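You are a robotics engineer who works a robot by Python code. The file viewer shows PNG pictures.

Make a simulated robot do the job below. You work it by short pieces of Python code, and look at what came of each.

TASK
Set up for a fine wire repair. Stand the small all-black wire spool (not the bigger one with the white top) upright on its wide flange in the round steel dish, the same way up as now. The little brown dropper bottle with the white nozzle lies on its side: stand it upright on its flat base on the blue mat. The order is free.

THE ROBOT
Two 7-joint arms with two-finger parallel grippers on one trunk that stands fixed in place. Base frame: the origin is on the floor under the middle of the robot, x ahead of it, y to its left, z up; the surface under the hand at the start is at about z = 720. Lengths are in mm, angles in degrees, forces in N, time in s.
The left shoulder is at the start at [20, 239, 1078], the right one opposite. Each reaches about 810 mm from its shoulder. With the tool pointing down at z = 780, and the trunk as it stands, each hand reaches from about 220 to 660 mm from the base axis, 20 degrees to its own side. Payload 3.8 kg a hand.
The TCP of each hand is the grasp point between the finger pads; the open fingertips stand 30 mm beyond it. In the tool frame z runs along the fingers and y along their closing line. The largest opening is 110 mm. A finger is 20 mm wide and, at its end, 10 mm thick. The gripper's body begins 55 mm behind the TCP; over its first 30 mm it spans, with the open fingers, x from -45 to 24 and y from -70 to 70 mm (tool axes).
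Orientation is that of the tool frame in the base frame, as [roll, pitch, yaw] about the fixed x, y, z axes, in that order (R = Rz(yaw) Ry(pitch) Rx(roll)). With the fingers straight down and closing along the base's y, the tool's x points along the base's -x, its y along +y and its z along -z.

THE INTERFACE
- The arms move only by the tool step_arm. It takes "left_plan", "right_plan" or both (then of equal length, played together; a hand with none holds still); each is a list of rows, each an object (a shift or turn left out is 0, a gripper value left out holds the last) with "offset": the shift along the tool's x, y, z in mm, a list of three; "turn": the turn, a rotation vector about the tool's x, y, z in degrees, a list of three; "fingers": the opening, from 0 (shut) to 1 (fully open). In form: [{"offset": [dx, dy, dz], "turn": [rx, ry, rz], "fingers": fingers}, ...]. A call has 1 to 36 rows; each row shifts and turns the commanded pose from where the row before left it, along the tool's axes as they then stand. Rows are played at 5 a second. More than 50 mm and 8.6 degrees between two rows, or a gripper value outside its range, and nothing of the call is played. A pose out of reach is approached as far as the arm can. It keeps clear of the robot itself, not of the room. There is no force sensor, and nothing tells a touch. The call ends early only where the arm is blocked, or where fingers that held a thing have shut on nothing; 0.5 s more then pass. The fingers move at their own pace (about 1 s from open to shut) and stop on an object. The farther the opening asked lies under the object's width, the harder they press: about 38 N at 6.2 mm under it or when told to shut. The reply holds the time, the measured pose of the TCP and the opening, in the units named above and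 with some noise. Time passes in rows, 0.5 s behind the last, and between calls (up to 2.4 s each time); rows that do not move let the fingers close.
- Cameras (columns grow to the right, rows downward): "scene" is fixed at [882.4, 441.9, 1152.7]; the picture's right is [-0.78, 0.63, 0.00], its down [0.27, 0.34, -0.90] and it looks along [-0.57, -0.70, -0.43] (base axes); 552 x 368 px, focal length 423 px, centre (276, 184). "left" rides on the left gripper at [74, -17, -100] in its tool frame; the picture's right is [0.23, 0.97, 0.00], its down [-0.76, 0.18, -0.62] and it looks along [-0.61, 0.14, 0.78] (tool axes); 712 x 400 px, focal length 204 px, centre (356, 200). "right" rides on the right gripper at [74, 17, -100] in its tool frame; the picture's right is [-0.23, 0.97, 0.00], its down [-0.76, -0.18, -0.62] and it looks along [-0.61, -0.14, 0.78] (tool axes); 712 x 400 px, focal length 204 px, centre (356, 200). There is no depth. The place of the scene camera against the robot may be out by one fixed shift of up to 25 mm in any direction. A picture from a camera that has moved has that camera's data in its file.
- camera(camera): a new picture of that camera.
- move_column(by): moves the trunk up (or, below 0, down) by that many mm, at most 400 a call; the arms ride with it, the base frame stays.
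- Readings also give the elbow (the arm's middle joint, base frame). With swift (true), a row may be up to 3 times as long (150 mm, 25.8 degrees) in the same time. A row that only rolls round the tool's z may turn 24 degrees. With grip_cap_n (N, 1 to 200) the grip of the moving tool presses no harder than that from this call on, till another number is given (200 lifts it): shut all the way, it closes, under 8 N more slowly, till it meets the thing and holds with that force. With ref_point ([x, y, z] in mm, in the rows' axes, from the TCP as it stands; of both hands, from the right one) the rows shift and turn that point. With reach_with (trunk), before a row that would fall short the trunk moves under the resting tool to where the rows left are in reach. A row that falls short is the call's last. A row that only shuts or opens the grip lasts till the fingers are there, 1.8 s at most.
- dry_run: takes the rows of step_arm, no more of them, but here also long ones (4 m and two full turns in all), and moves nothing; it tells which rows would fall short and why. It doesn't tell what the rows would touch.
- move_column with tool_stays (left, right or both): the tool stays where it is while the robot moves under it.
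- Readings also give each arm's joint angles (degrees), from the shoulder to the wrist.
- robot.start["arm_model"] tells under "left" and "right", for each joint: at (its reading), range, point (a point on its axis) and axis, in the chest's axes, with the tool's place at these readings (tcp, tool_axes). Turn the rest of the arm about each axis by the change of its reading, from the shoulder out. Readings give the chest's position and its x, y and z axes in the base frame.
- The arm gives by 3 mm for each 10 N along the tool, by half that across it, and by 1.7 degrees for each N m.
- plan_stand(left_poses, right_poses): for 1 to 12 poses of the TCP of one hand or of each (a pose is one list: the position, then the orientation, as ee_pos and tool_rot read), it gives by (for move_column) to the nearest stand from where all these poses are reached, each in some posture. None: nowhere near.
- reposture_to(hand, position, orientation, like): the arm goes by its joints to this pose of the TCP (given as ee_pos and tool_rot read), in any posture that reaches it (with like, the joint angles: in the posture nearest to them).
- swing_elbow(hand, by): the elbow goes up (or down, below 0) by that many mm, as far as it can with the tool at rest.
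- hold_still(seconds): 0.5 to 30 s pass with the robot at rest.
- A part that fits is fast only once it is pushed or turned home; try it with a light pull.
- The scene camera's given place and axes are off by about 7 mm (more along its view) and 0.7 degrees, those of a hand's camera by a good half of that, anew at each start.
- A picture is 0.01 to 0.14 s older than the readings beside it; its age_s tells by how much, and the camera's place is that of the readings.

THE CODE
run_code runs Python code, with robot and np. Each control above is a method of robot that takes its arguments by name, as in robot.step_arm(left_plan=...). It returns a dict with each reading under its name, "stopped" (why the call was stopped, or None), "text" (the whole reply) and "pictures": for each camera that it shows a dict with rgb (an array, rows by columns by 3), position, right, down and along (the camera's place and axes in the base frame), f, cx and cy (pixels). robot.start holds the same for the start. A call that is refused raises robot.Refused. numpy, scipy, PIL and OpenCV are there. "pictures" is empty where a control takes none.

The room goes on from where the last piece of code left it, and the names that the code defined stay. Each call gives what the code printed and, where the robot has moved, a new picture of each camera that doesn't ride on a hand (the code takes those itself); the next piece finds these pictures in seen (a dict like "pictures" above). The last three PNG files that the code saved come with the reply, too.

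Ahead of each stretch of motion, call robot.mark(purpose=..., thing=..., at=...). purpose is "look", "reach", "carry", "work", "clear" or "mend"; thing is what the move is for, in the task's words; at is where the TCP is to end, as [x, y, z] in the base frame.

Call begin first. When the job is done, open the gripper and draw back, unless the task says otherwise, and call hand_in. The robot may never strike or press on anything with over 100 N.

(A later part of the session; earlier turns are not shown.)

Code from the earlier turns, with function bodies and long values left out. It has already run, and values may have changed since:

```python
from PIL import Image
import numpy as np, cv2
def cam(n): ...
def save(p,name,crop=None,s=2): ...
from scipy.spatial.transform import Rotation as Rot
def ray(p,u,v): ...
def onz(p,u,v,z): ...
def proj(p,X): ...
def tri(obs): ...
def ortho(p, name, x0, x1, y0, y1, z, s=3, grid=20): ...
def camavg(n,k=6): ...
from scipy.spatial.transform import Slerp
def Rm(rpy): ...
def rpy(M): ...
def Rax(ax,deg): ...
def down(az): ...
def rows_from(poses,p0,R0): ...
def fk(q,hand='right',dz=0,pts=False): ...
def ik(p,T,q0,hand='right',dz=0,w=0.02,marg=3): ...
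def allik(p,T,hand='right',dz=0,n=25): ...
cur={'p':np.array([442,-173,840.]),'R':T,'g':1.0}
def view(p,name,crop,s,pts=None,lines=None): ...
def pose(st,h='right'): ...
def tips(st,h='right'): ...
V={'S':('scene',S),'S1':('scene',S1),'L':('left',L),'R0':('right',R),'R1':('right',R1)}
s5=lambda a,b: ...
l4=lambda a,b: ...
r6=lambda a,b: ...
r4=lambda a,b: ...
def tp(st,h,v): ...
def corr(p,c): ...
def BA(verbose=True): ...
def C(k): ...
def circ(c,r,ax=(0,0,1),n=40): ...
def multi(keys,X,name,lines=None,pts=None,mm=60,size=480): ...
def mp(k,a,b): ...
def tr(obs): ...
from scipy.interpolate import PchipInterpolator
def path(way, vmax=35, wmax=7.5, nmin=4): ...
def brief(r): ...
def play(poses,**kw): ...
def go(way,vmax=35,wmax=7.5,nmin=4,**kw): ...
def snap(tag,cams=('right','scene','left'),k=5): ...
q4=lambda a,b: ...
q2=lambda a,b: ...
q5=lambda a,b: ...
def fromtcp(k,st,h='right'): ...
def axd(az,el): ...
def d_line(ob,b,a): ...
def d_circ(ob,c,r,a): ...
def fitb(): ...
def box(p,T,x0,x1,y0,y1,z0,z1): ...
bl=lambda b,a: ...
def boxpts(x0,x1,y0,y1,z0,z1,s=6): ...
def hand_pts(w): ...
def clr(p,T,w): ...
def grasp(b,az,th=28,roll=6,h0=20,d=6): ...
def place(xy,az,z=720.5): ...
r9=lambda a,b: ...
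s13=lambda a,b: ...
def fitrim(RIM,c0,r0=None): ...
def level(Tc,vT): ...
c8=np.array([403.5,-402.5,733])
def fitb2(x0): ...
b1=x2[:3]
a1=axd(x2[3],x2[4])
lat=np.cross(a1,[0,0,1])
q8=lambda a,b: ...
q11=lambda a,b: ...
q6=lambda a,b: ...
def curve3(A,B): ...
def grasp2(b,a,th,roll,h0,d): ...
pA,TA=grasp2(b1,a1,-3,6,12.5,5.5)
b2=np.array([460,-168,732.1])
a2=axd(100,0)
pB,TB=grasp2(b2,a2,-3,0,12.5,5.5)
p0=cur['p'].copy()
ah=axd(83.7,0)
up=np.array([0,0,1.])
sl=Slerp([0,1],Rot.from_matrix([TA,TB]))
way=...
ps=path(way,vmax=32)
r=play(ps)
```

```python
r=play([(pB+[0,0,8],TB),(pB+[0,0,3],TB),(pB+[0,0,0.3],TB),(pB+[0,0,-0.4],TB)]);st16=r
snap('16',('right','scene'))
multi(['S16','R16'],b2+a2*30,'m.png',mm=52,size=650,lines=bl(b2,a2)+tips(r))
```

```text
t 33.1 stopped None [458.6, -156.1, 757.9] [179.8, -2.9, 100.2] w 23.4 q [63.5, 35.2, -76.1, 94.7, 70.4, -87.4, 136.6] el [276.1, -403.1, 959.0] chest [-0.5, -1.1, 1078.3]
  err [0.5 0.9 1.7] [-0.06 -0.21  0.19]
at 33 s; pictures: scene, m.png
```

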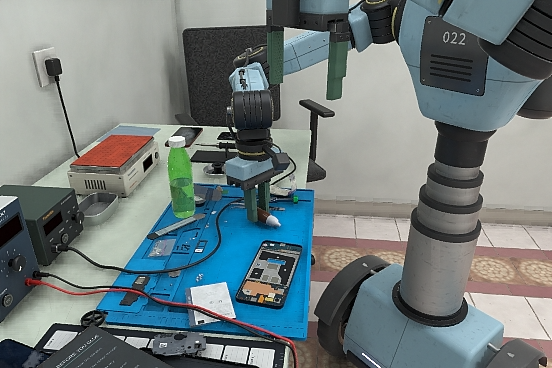

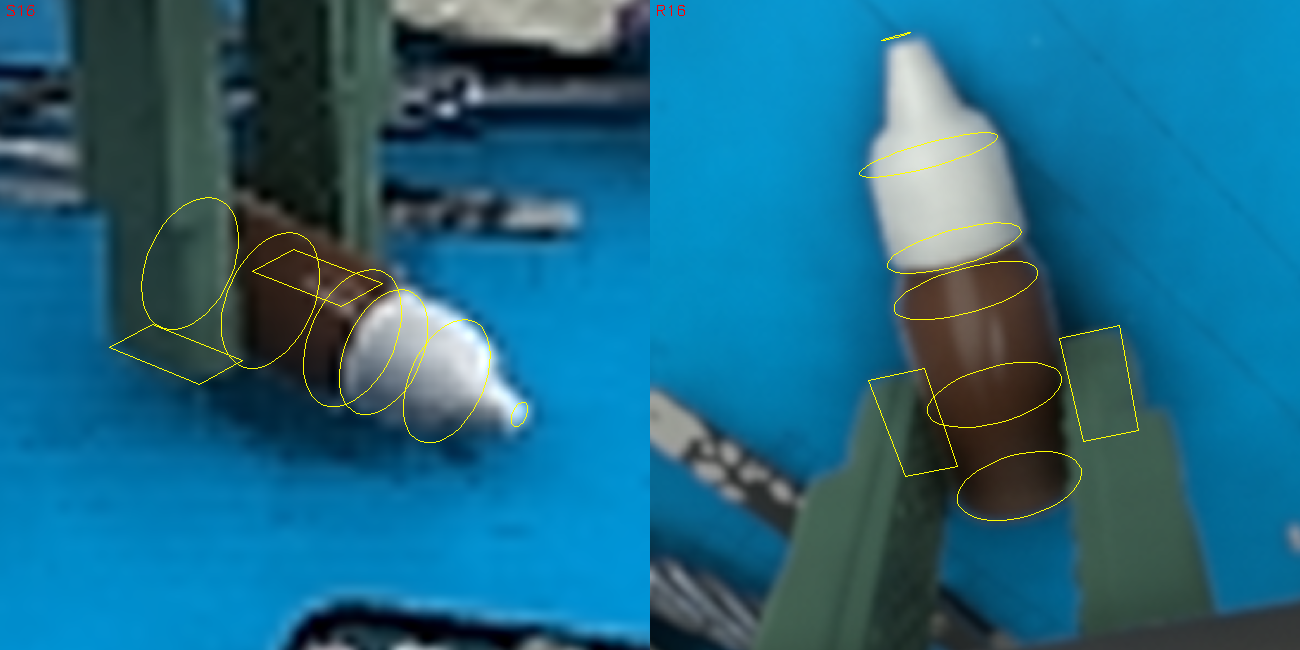

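```python
b3=b2+np.array([0.2,0.5,1.0])
pC,TC=grasp2(b3,a2,30,0,22,5.3)
ps=[(pB+[0,0,1.2],TB,30/110)]
for s in (0.12,0.34,0.58,0.8,0.94,1.0):
    p,T=grasp2(b3,a2,-3+33*s,0,12.5+9.5*s,5.3);ps.append((p+[0,0,1.5*np.sin(np.pi*s)],T))
d=robot.dry_run(right_plan=rows_from(ps,cur['p'],cur['R']))['text'];print(d)
assert d.startswith('every')
robot.mark(purpose='reach',thing='little brown dropper bottle',at=pC.round().tolist())
r=play(ps);st17=r
snap('17')
multi(['S17','R17','L17'],b2+a2*30,'m.png',mm=52,size=520,lines=bl(b3,a2)+tips(r))
save(V['R17'][1],'r.png',(180,0,560,260),4)
```

```text
every row is in reach
t 34.8 stopped None [455.8, -134.4, 754.7] [179.9, 29.9, 99.8] w 30.4 q [70.1, 17.8, -91.0, 87.3, 56.5, -108.4, 149.8] el [317.7, -309.2, 969.2] chest [-0.1, -1.2, 1078.0]
  err [ 1.6 -0.7  0.2] [ 0.11 -0.07 -0.15]
at 35 s; pictures: scene, m.png, r.png
```

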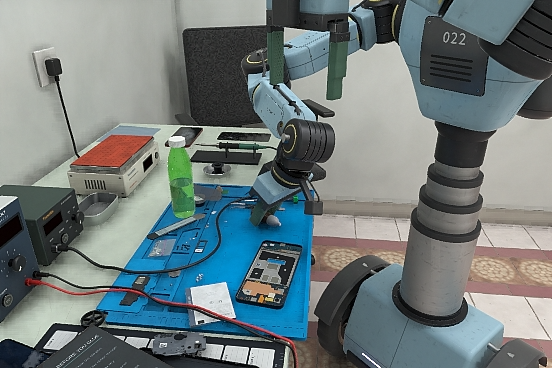

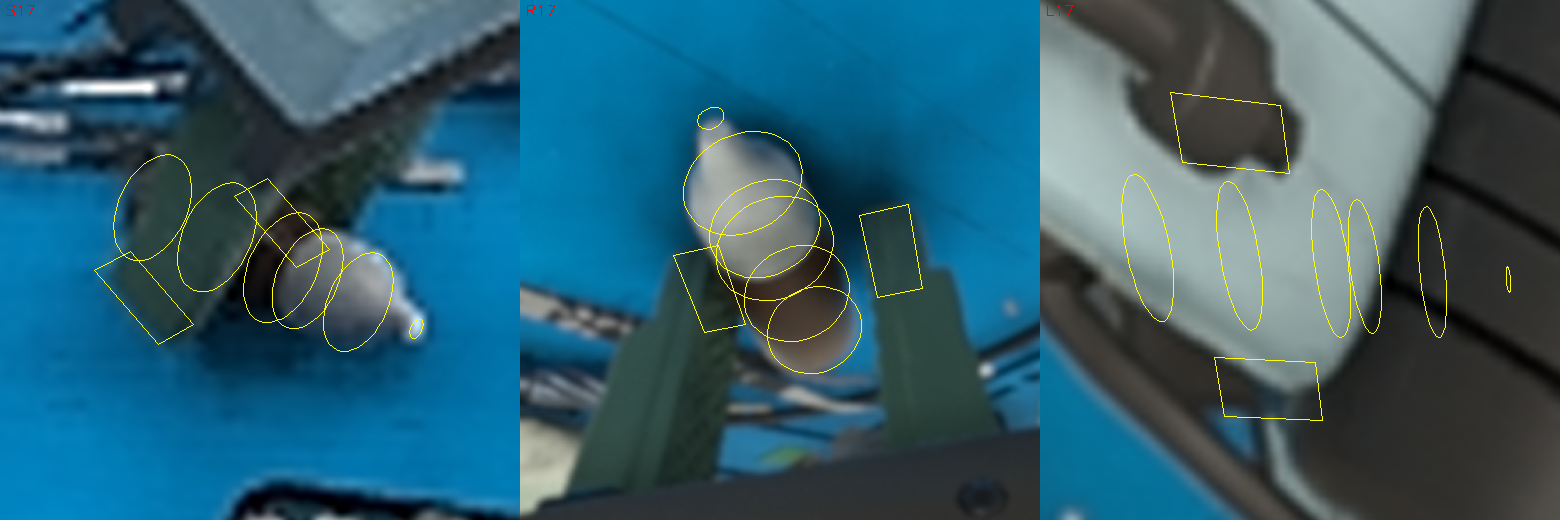

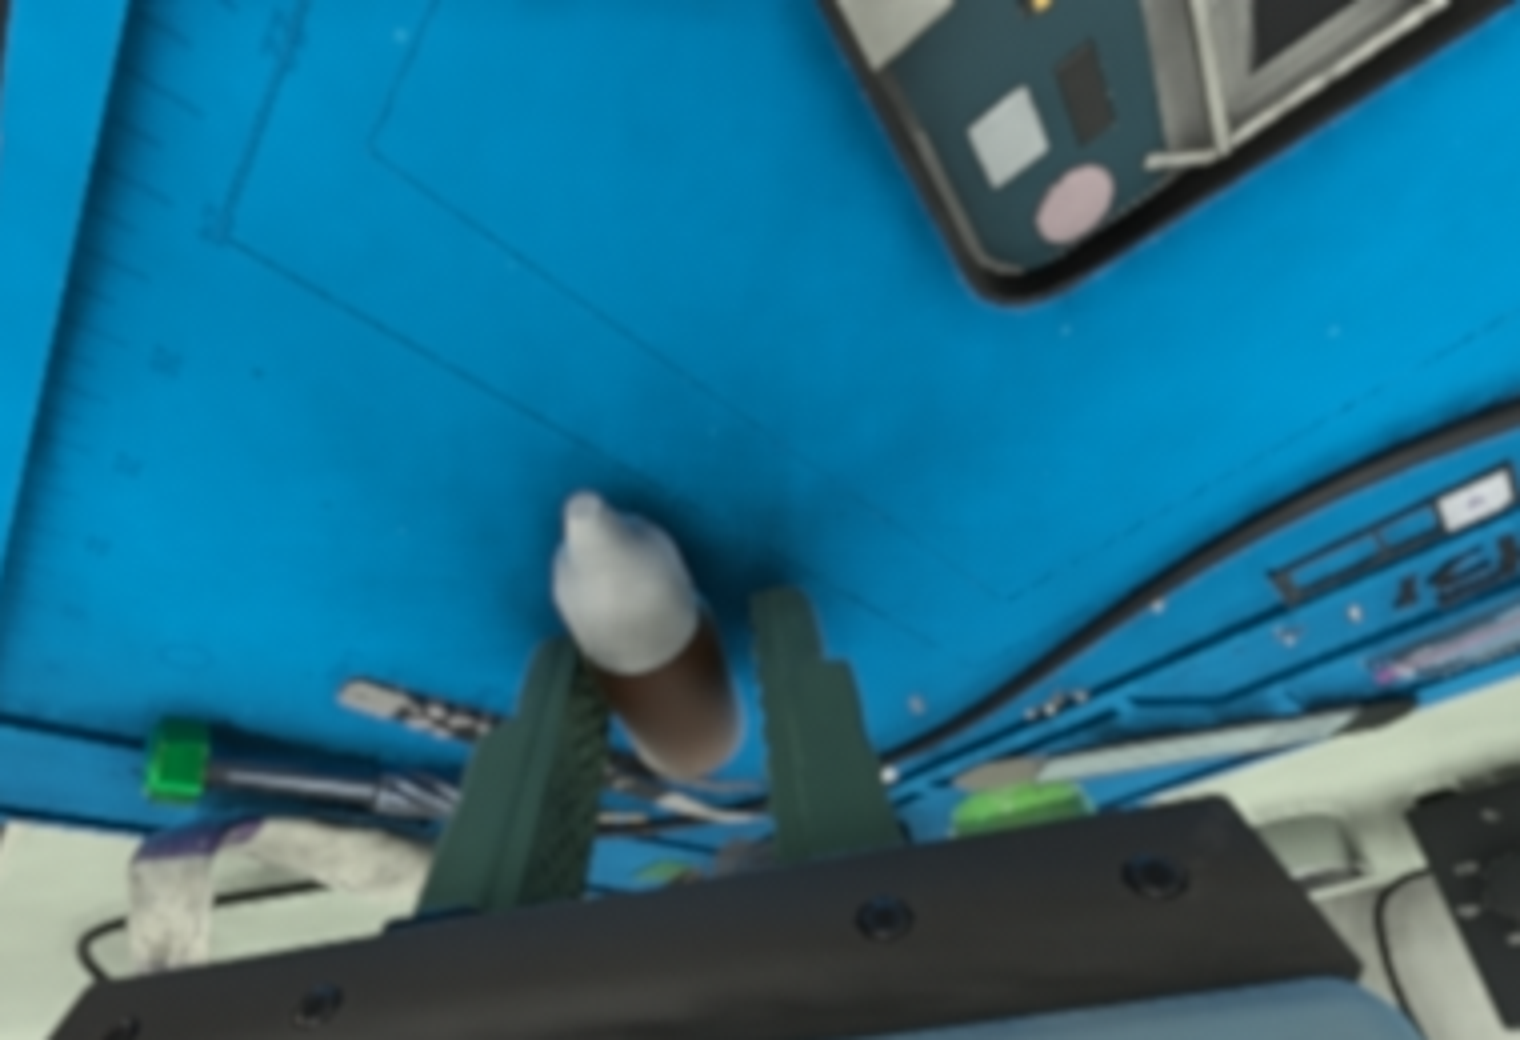

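```python
aT=TC.T@a2;bT=TC.T@(b3-pC)
XY=(458,-126)
pp,Tp=place(XY,78,721.5)
gT=np.array([0,0,24.7]);g0=pC+TC@gT;g1=pp+Tp@gT+[0,0,12]
sl=Slerp([0,1],Rot.from_matrix([TC,Tp]))
n=16;v=np.array([min(1,(i+.5)/2.5,(n-i)/3.5) for i in range(n)]);ss=np.minimum(np.cumsum(v)/v.sum(),1)
ps=[]
for i,s in enumerate(ss):
    T=sl(s).as_matrix();g=g0+(g1-g0)*s
    g[2]=float(PchipInterpolator([-1,1,4,9,15],[g0[2],g0[2]+12,g0[2]+28,g1[2]+12,g1[2]])(i))
    ps.append((g-T@gT,T))
print([tuple(map(float,clr(q[0],q[1],24))) for q in ps],clr(pp,Tp,40))
rows=rows_from(ps,cur['p'],cur['R']);print(max(np.linalg.norm(a['turn']) for a in rows))
d=robot.dry_run(right_plan=rows_from(ps+[(pp,Tp)],cur['p'],cur['R']))['text'];print(d)
assert d.startswith('every')
r=robot.step_arm(right_plan=[{'fingers':0.0}],grip_cap_n=15);cur['g']=0.0;brief(r);st18=r
assert 21<r['right_grip_width']<25
snap('18',('right',),2)
robot.mark(purpose='carry',thing='little brown dropper bottle',at=pp.round().tolist())
r=play(ps);st19=r
snap('19')
bu=np.array([*XY,733.5])
multi(['S19','R19','L19'],bu+[0,0,33],'m.png',mm=52,size=520,lines=bl(bu,up)+tips(r))
multi(['S19','R19','L19'],bu+[0,0,33],'n.png',mm=52,size=520)
```

```text
[(117.9, 729.7), (118.3, 735.7), (115.1, 742.4), (108.8, 748.9), (102.6, 753.6), (95.2, 756.0), (86.9, 756.5), (77.9, 756.8), (69.0, 756.8), (62.1, 756.5), (55.3, 755.7), (49.7, 754.3), (46.8, 752.6), (47.6, 750.4), (48.6, 747.6), (49.1, 744.2)] (np.float64(49.1), np.float64(732.2))
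6.814010890697447
every row is in reach
t 35.8 stopped None [455.9, -134.5, 754.9] [179.9, 29.9, 99.8] w 23.4 q [70.1, 17.8, -91.0, 87.3, 56.5, -108.4, 149.8] el [317.7, -309.2, 969.2] chest [-0.1, -1.1, 1078.0]
  err [ 1.7 -0.8  0.4] [ 0.11 -0.07 -0.15]
t 39.5 stopped None [454.3, -146.6, 768.6] [180.0, -59.8, 78.0] w 23.4 q [34.4, 48.1, -50.5, 96.2, 106.7, -47.7, 116.4] el [164.8, -461.3, 898.7] chest [-0.1, -1.0, 1078.2]
  err [0.7 0.3 0.8] [-0.2   0.04  0.  ]
at 39 s; pictures: scene, m.png, n.png
```

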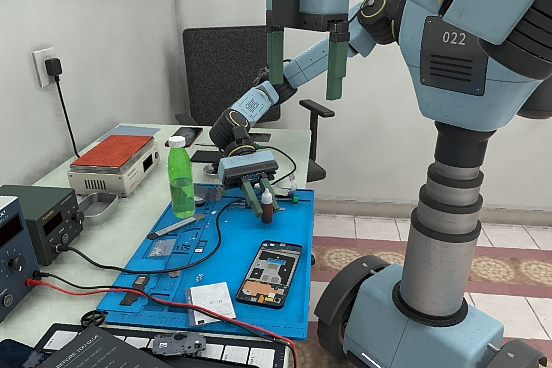

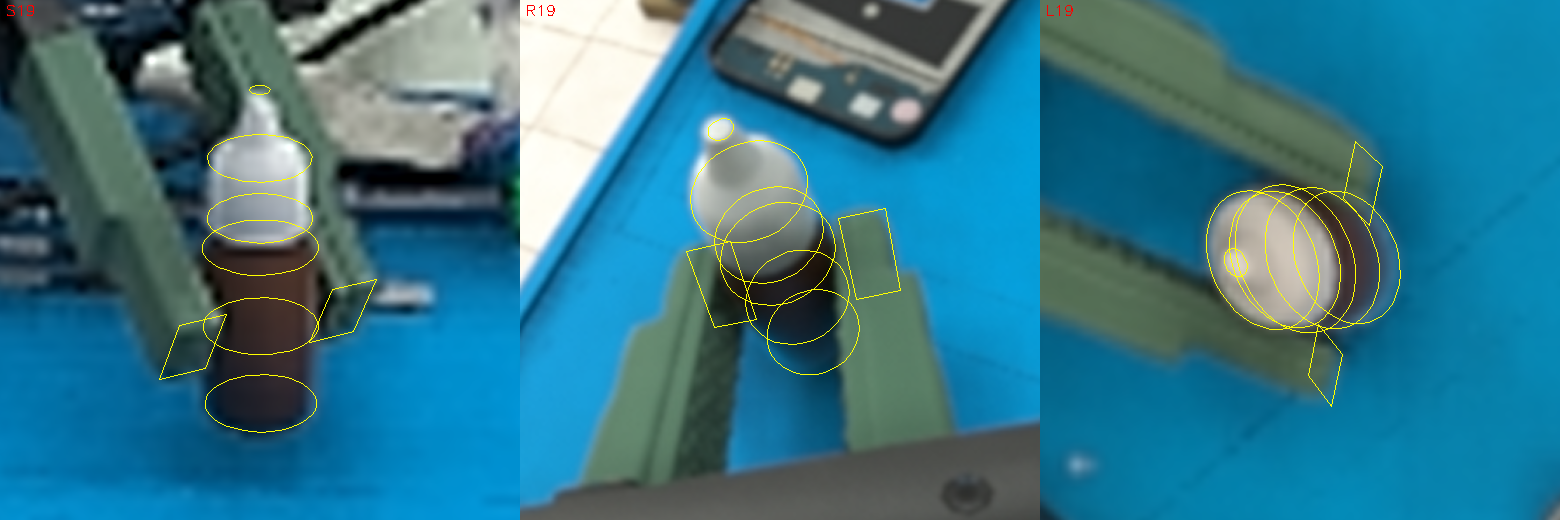

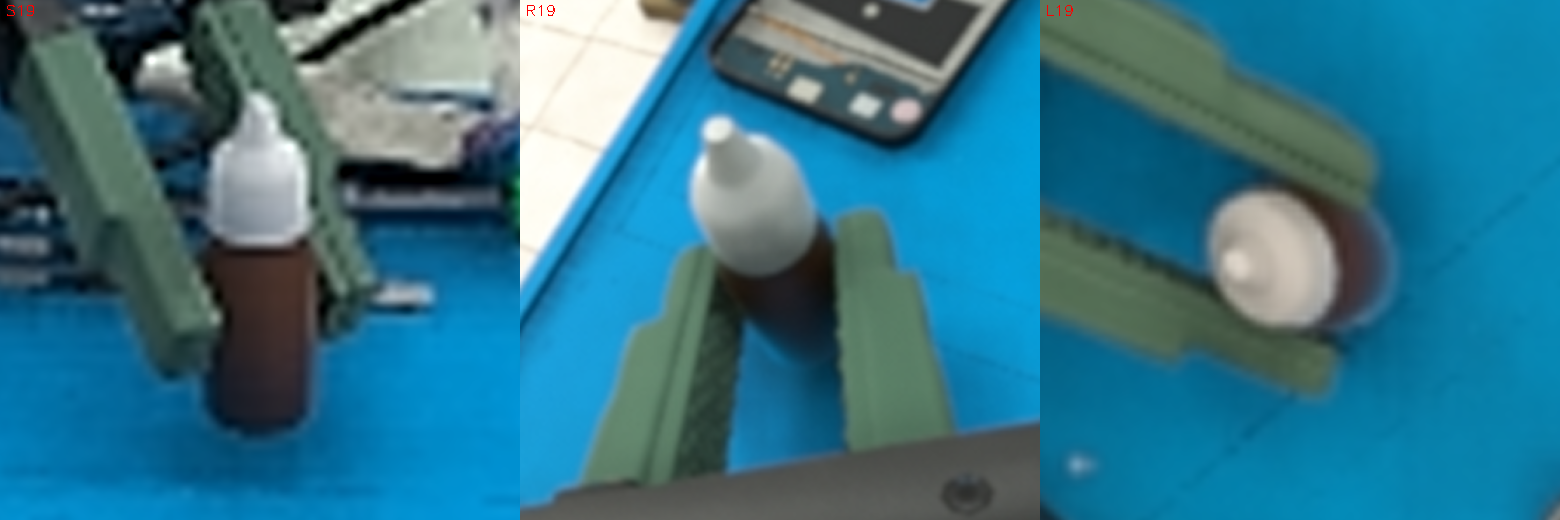

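```python
r=play([(pp+[0,0,z],Tp) for z in (8.5,4,1.2,-0.2)]);st20=r
snap('20')
bu=np.array([*XY,721.5])
multi(['S20','R20','L20'],bu+[0,0,33],'m.png',mm=52,size=520,lines=[circ(bu,11.6),circ(bu+[0,0,70],2)])
```

```text
t 40.7 stopped None [452.7, -146.9, 757.1] [-180.0, -60.0, 78.1] w 23.4 q [33.3, 47.2, -50.3, 94.5, 107.3, -47.6, 114.0] el [163.6, -459.9, 890.1] chest [-0.3, -1.1, 1078.3]
  err [-0.9  0.   1.5] [-0.   0.   0.1]
at 41 s; pictures: scene, m.png
```

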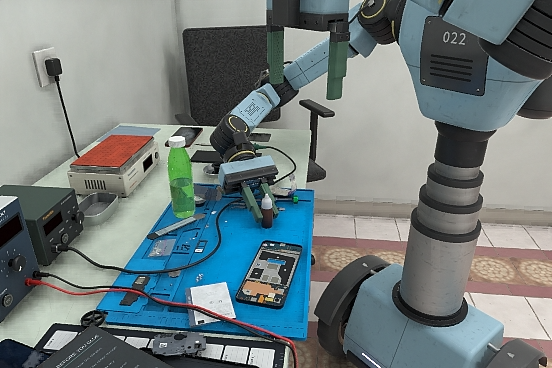

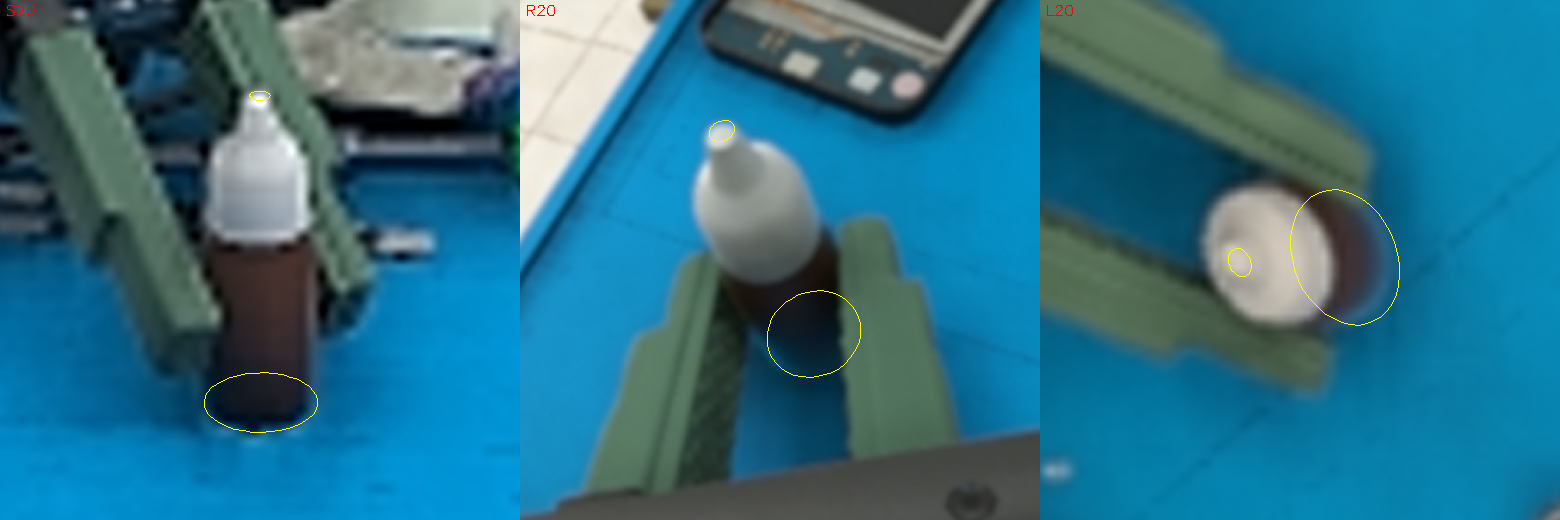

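```python
ims=[np.array(Image.fromarray(V[k][1]['rgb']).crop((305,110,385,205)).resize((480,570),Image.BICUBIC)) for k in ('R18','R19','R20')]
im=np.hstack(ims)
for y in range(60,570,60): cv2.line(im,(0,y),(1440,y),(255,255,0),1)
Image.fromarray(im).save('m.png')
for k in ('R19','R20'): print(k,V[k][1]['position'])
end=pp-Tp[:,2]*60+np.array([-18,0,75])
ps=path([(pp-Tp[:,2]*32+[0,0,4],Tp),(end,Tp)],vmax=25)
print([tuple(map(float,clr(q[0],q[1],46))) for q in ps],end)
print(robot.dry_run(right_plan=rows_from(ps,cur['p'],cur['R']))['text'])
```

```text
R19 [ 461.4 -197.1  883.1]
R20 [ 461.4 -199.3  870.5]
[(48.7, 735.7), (48.4, 744.0), (49.7, 756.2), (52.0, 770.2), (54.9, 785.8), (59.9, 803.2), (67.9, 819.5), (73.3, 831.1), (75.1, 837.2)] [ 424.74918853 -197.74942682  860.85      ]
every row is in reach
at 41 s; pictures: scene, m.png
```

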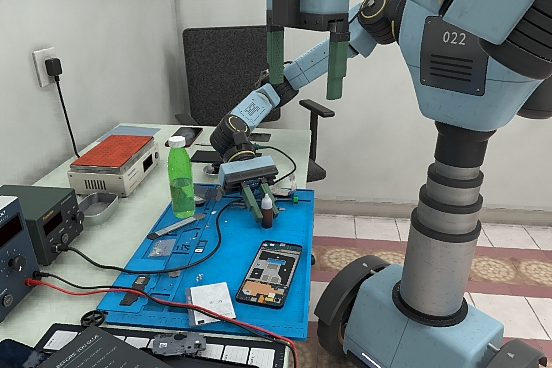

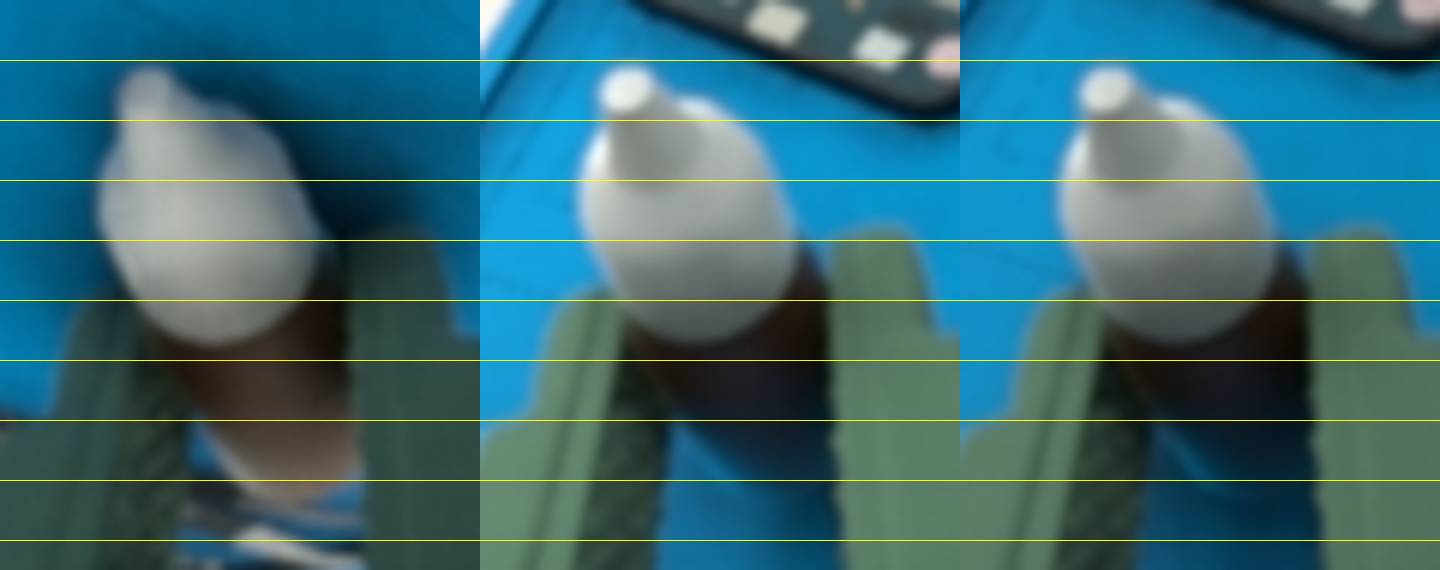

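```python
pl=pp+[0,0,-0.9]
robot.mark(purpose='clear',thing='little brown dropper bottle',at=end.round().tolist())
r=play([(pl,Tp),(pl,Tp,44/110)])
assert r['right_grip_width']>40
r=go([(pp-Tp[:,2]*32+[0,0,4],Tp),(end,Tp)],vmax=25);st21=r
snap('21')
multi(['S21','R21','L21'],bu+[0,0,33],'m.png',mm=52,size=520,lines=[circ(bu,11.6),circ(bu+[0,0,70],2)])
a=Image.fromarray(V['S'][1]['rgb']).crop((130,120,330,270)).resize((800,600),Image.BICUBIC);b=Image.fromarray(V['S21'][1]['rgb']).crop((130,120,330,270)).resize((800,600),Image.BICUBIC)
Image.fromarray(np.hstack([a,b])).save('n.png')
multi(['S','S11','S21'],c8,'r.png',mm=48,size=520)
```

```text
t 41.6 stopped None [453.4, -148.0, 754.5] [-180.0, -60.0, 78.0] w 44.3 q [33.1, 47.1, -50.3, 94.3, 107.3, -47.5, 113.7] el [163.6, -459.9, 890.1] chest [-0.2, -1.1, 1078.2]
  err [-0.2 -1.1 -0.5] [-0.  0.  0.]
t 43.8 stopped None [424.4, -199.1, 862.3] [-180.0, -60.0, 78.1] w 44.3 q [34.7, 62.0, -42.8, 109.4, 114.0, -51.7, 122.6] el [135.2, -514.1, 949.6] chest [-0.1, -1.0, 1078.2]
  err [-0.3 -1.4  1.4] [-0.   0.   0.1]
at 44 s; pictures: scene, m.png, n.png, r.png
```

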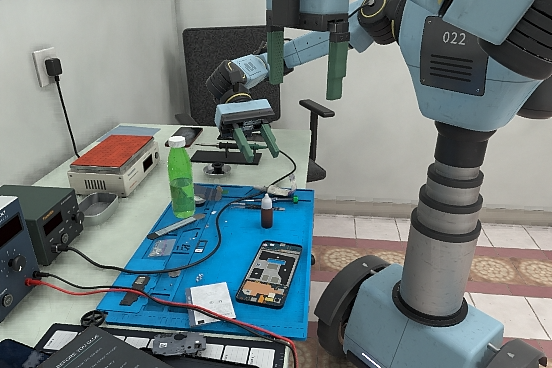

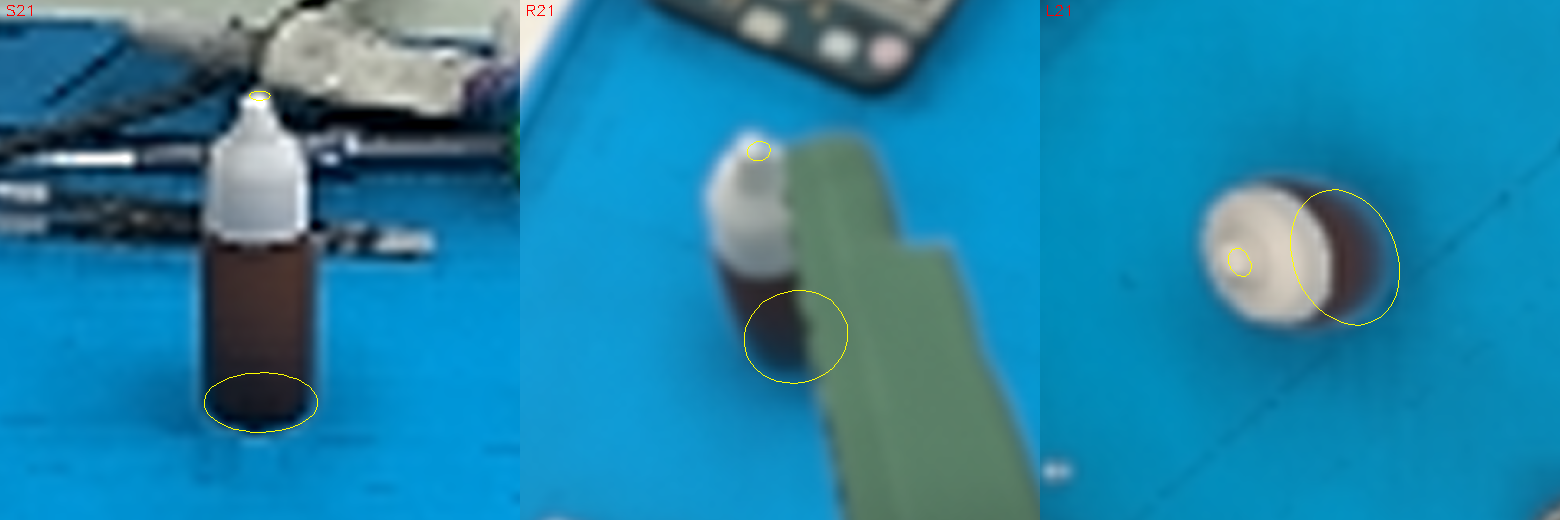

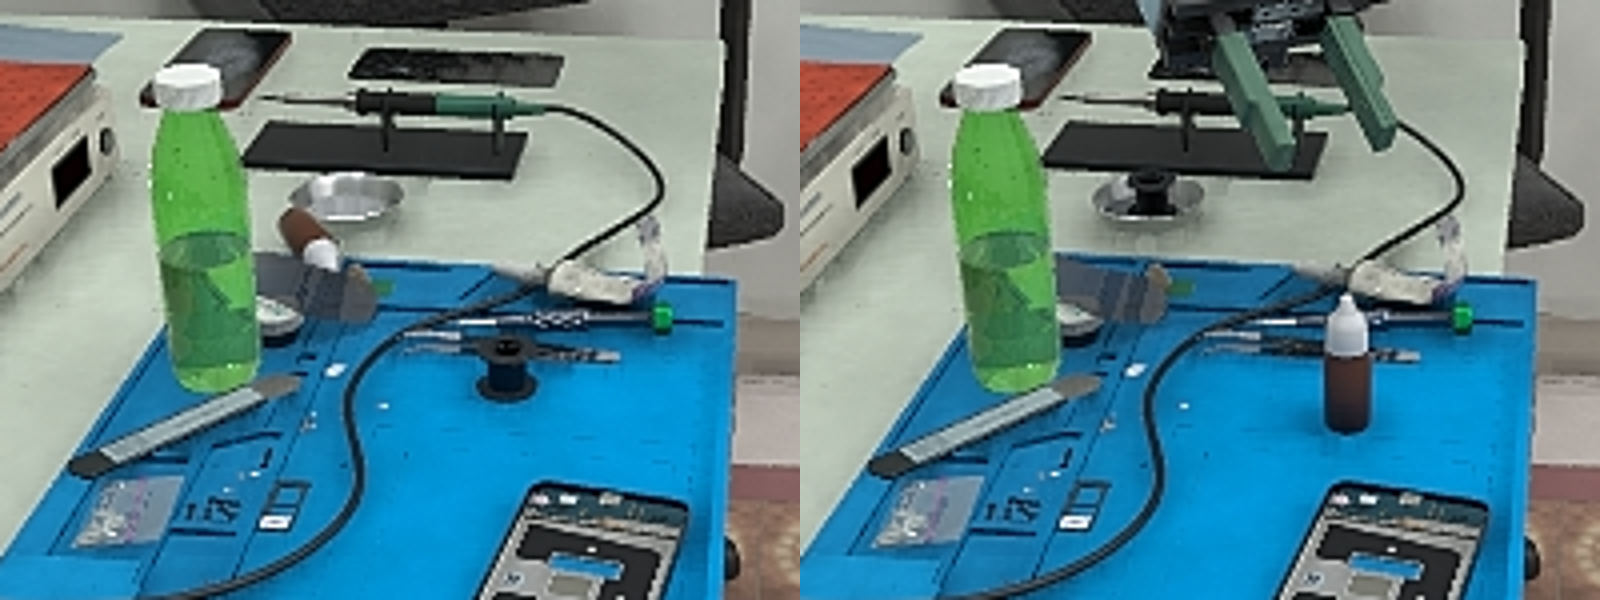

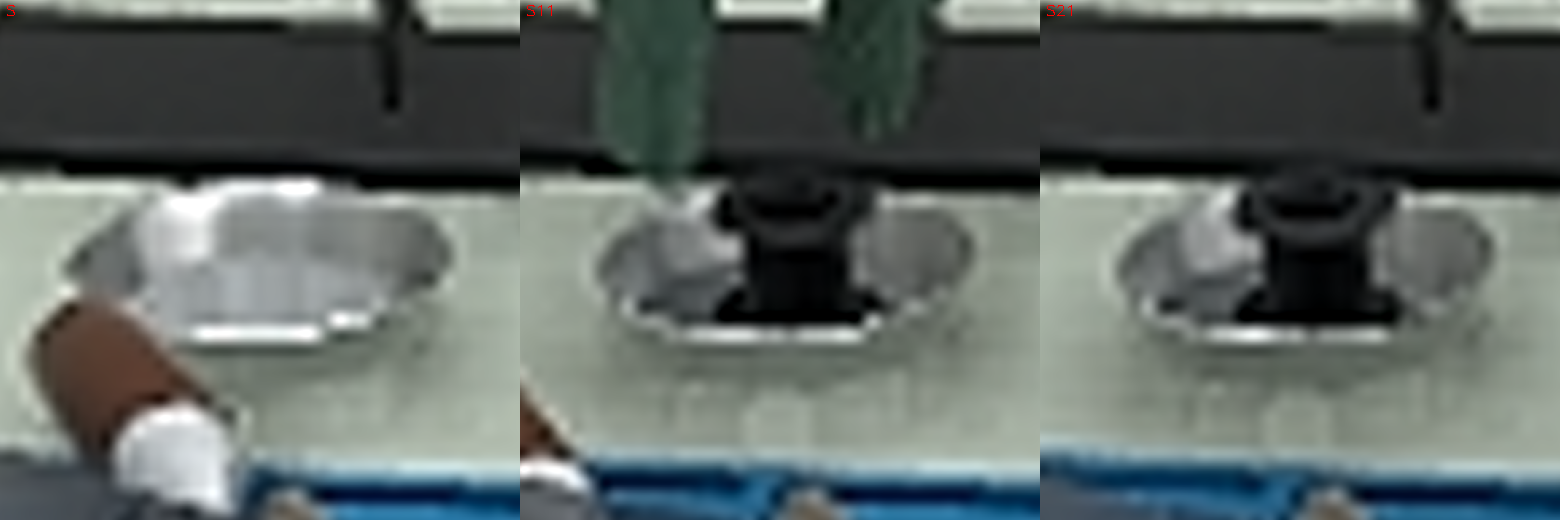

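Request:
hand_in()

```text
Handed in.
```

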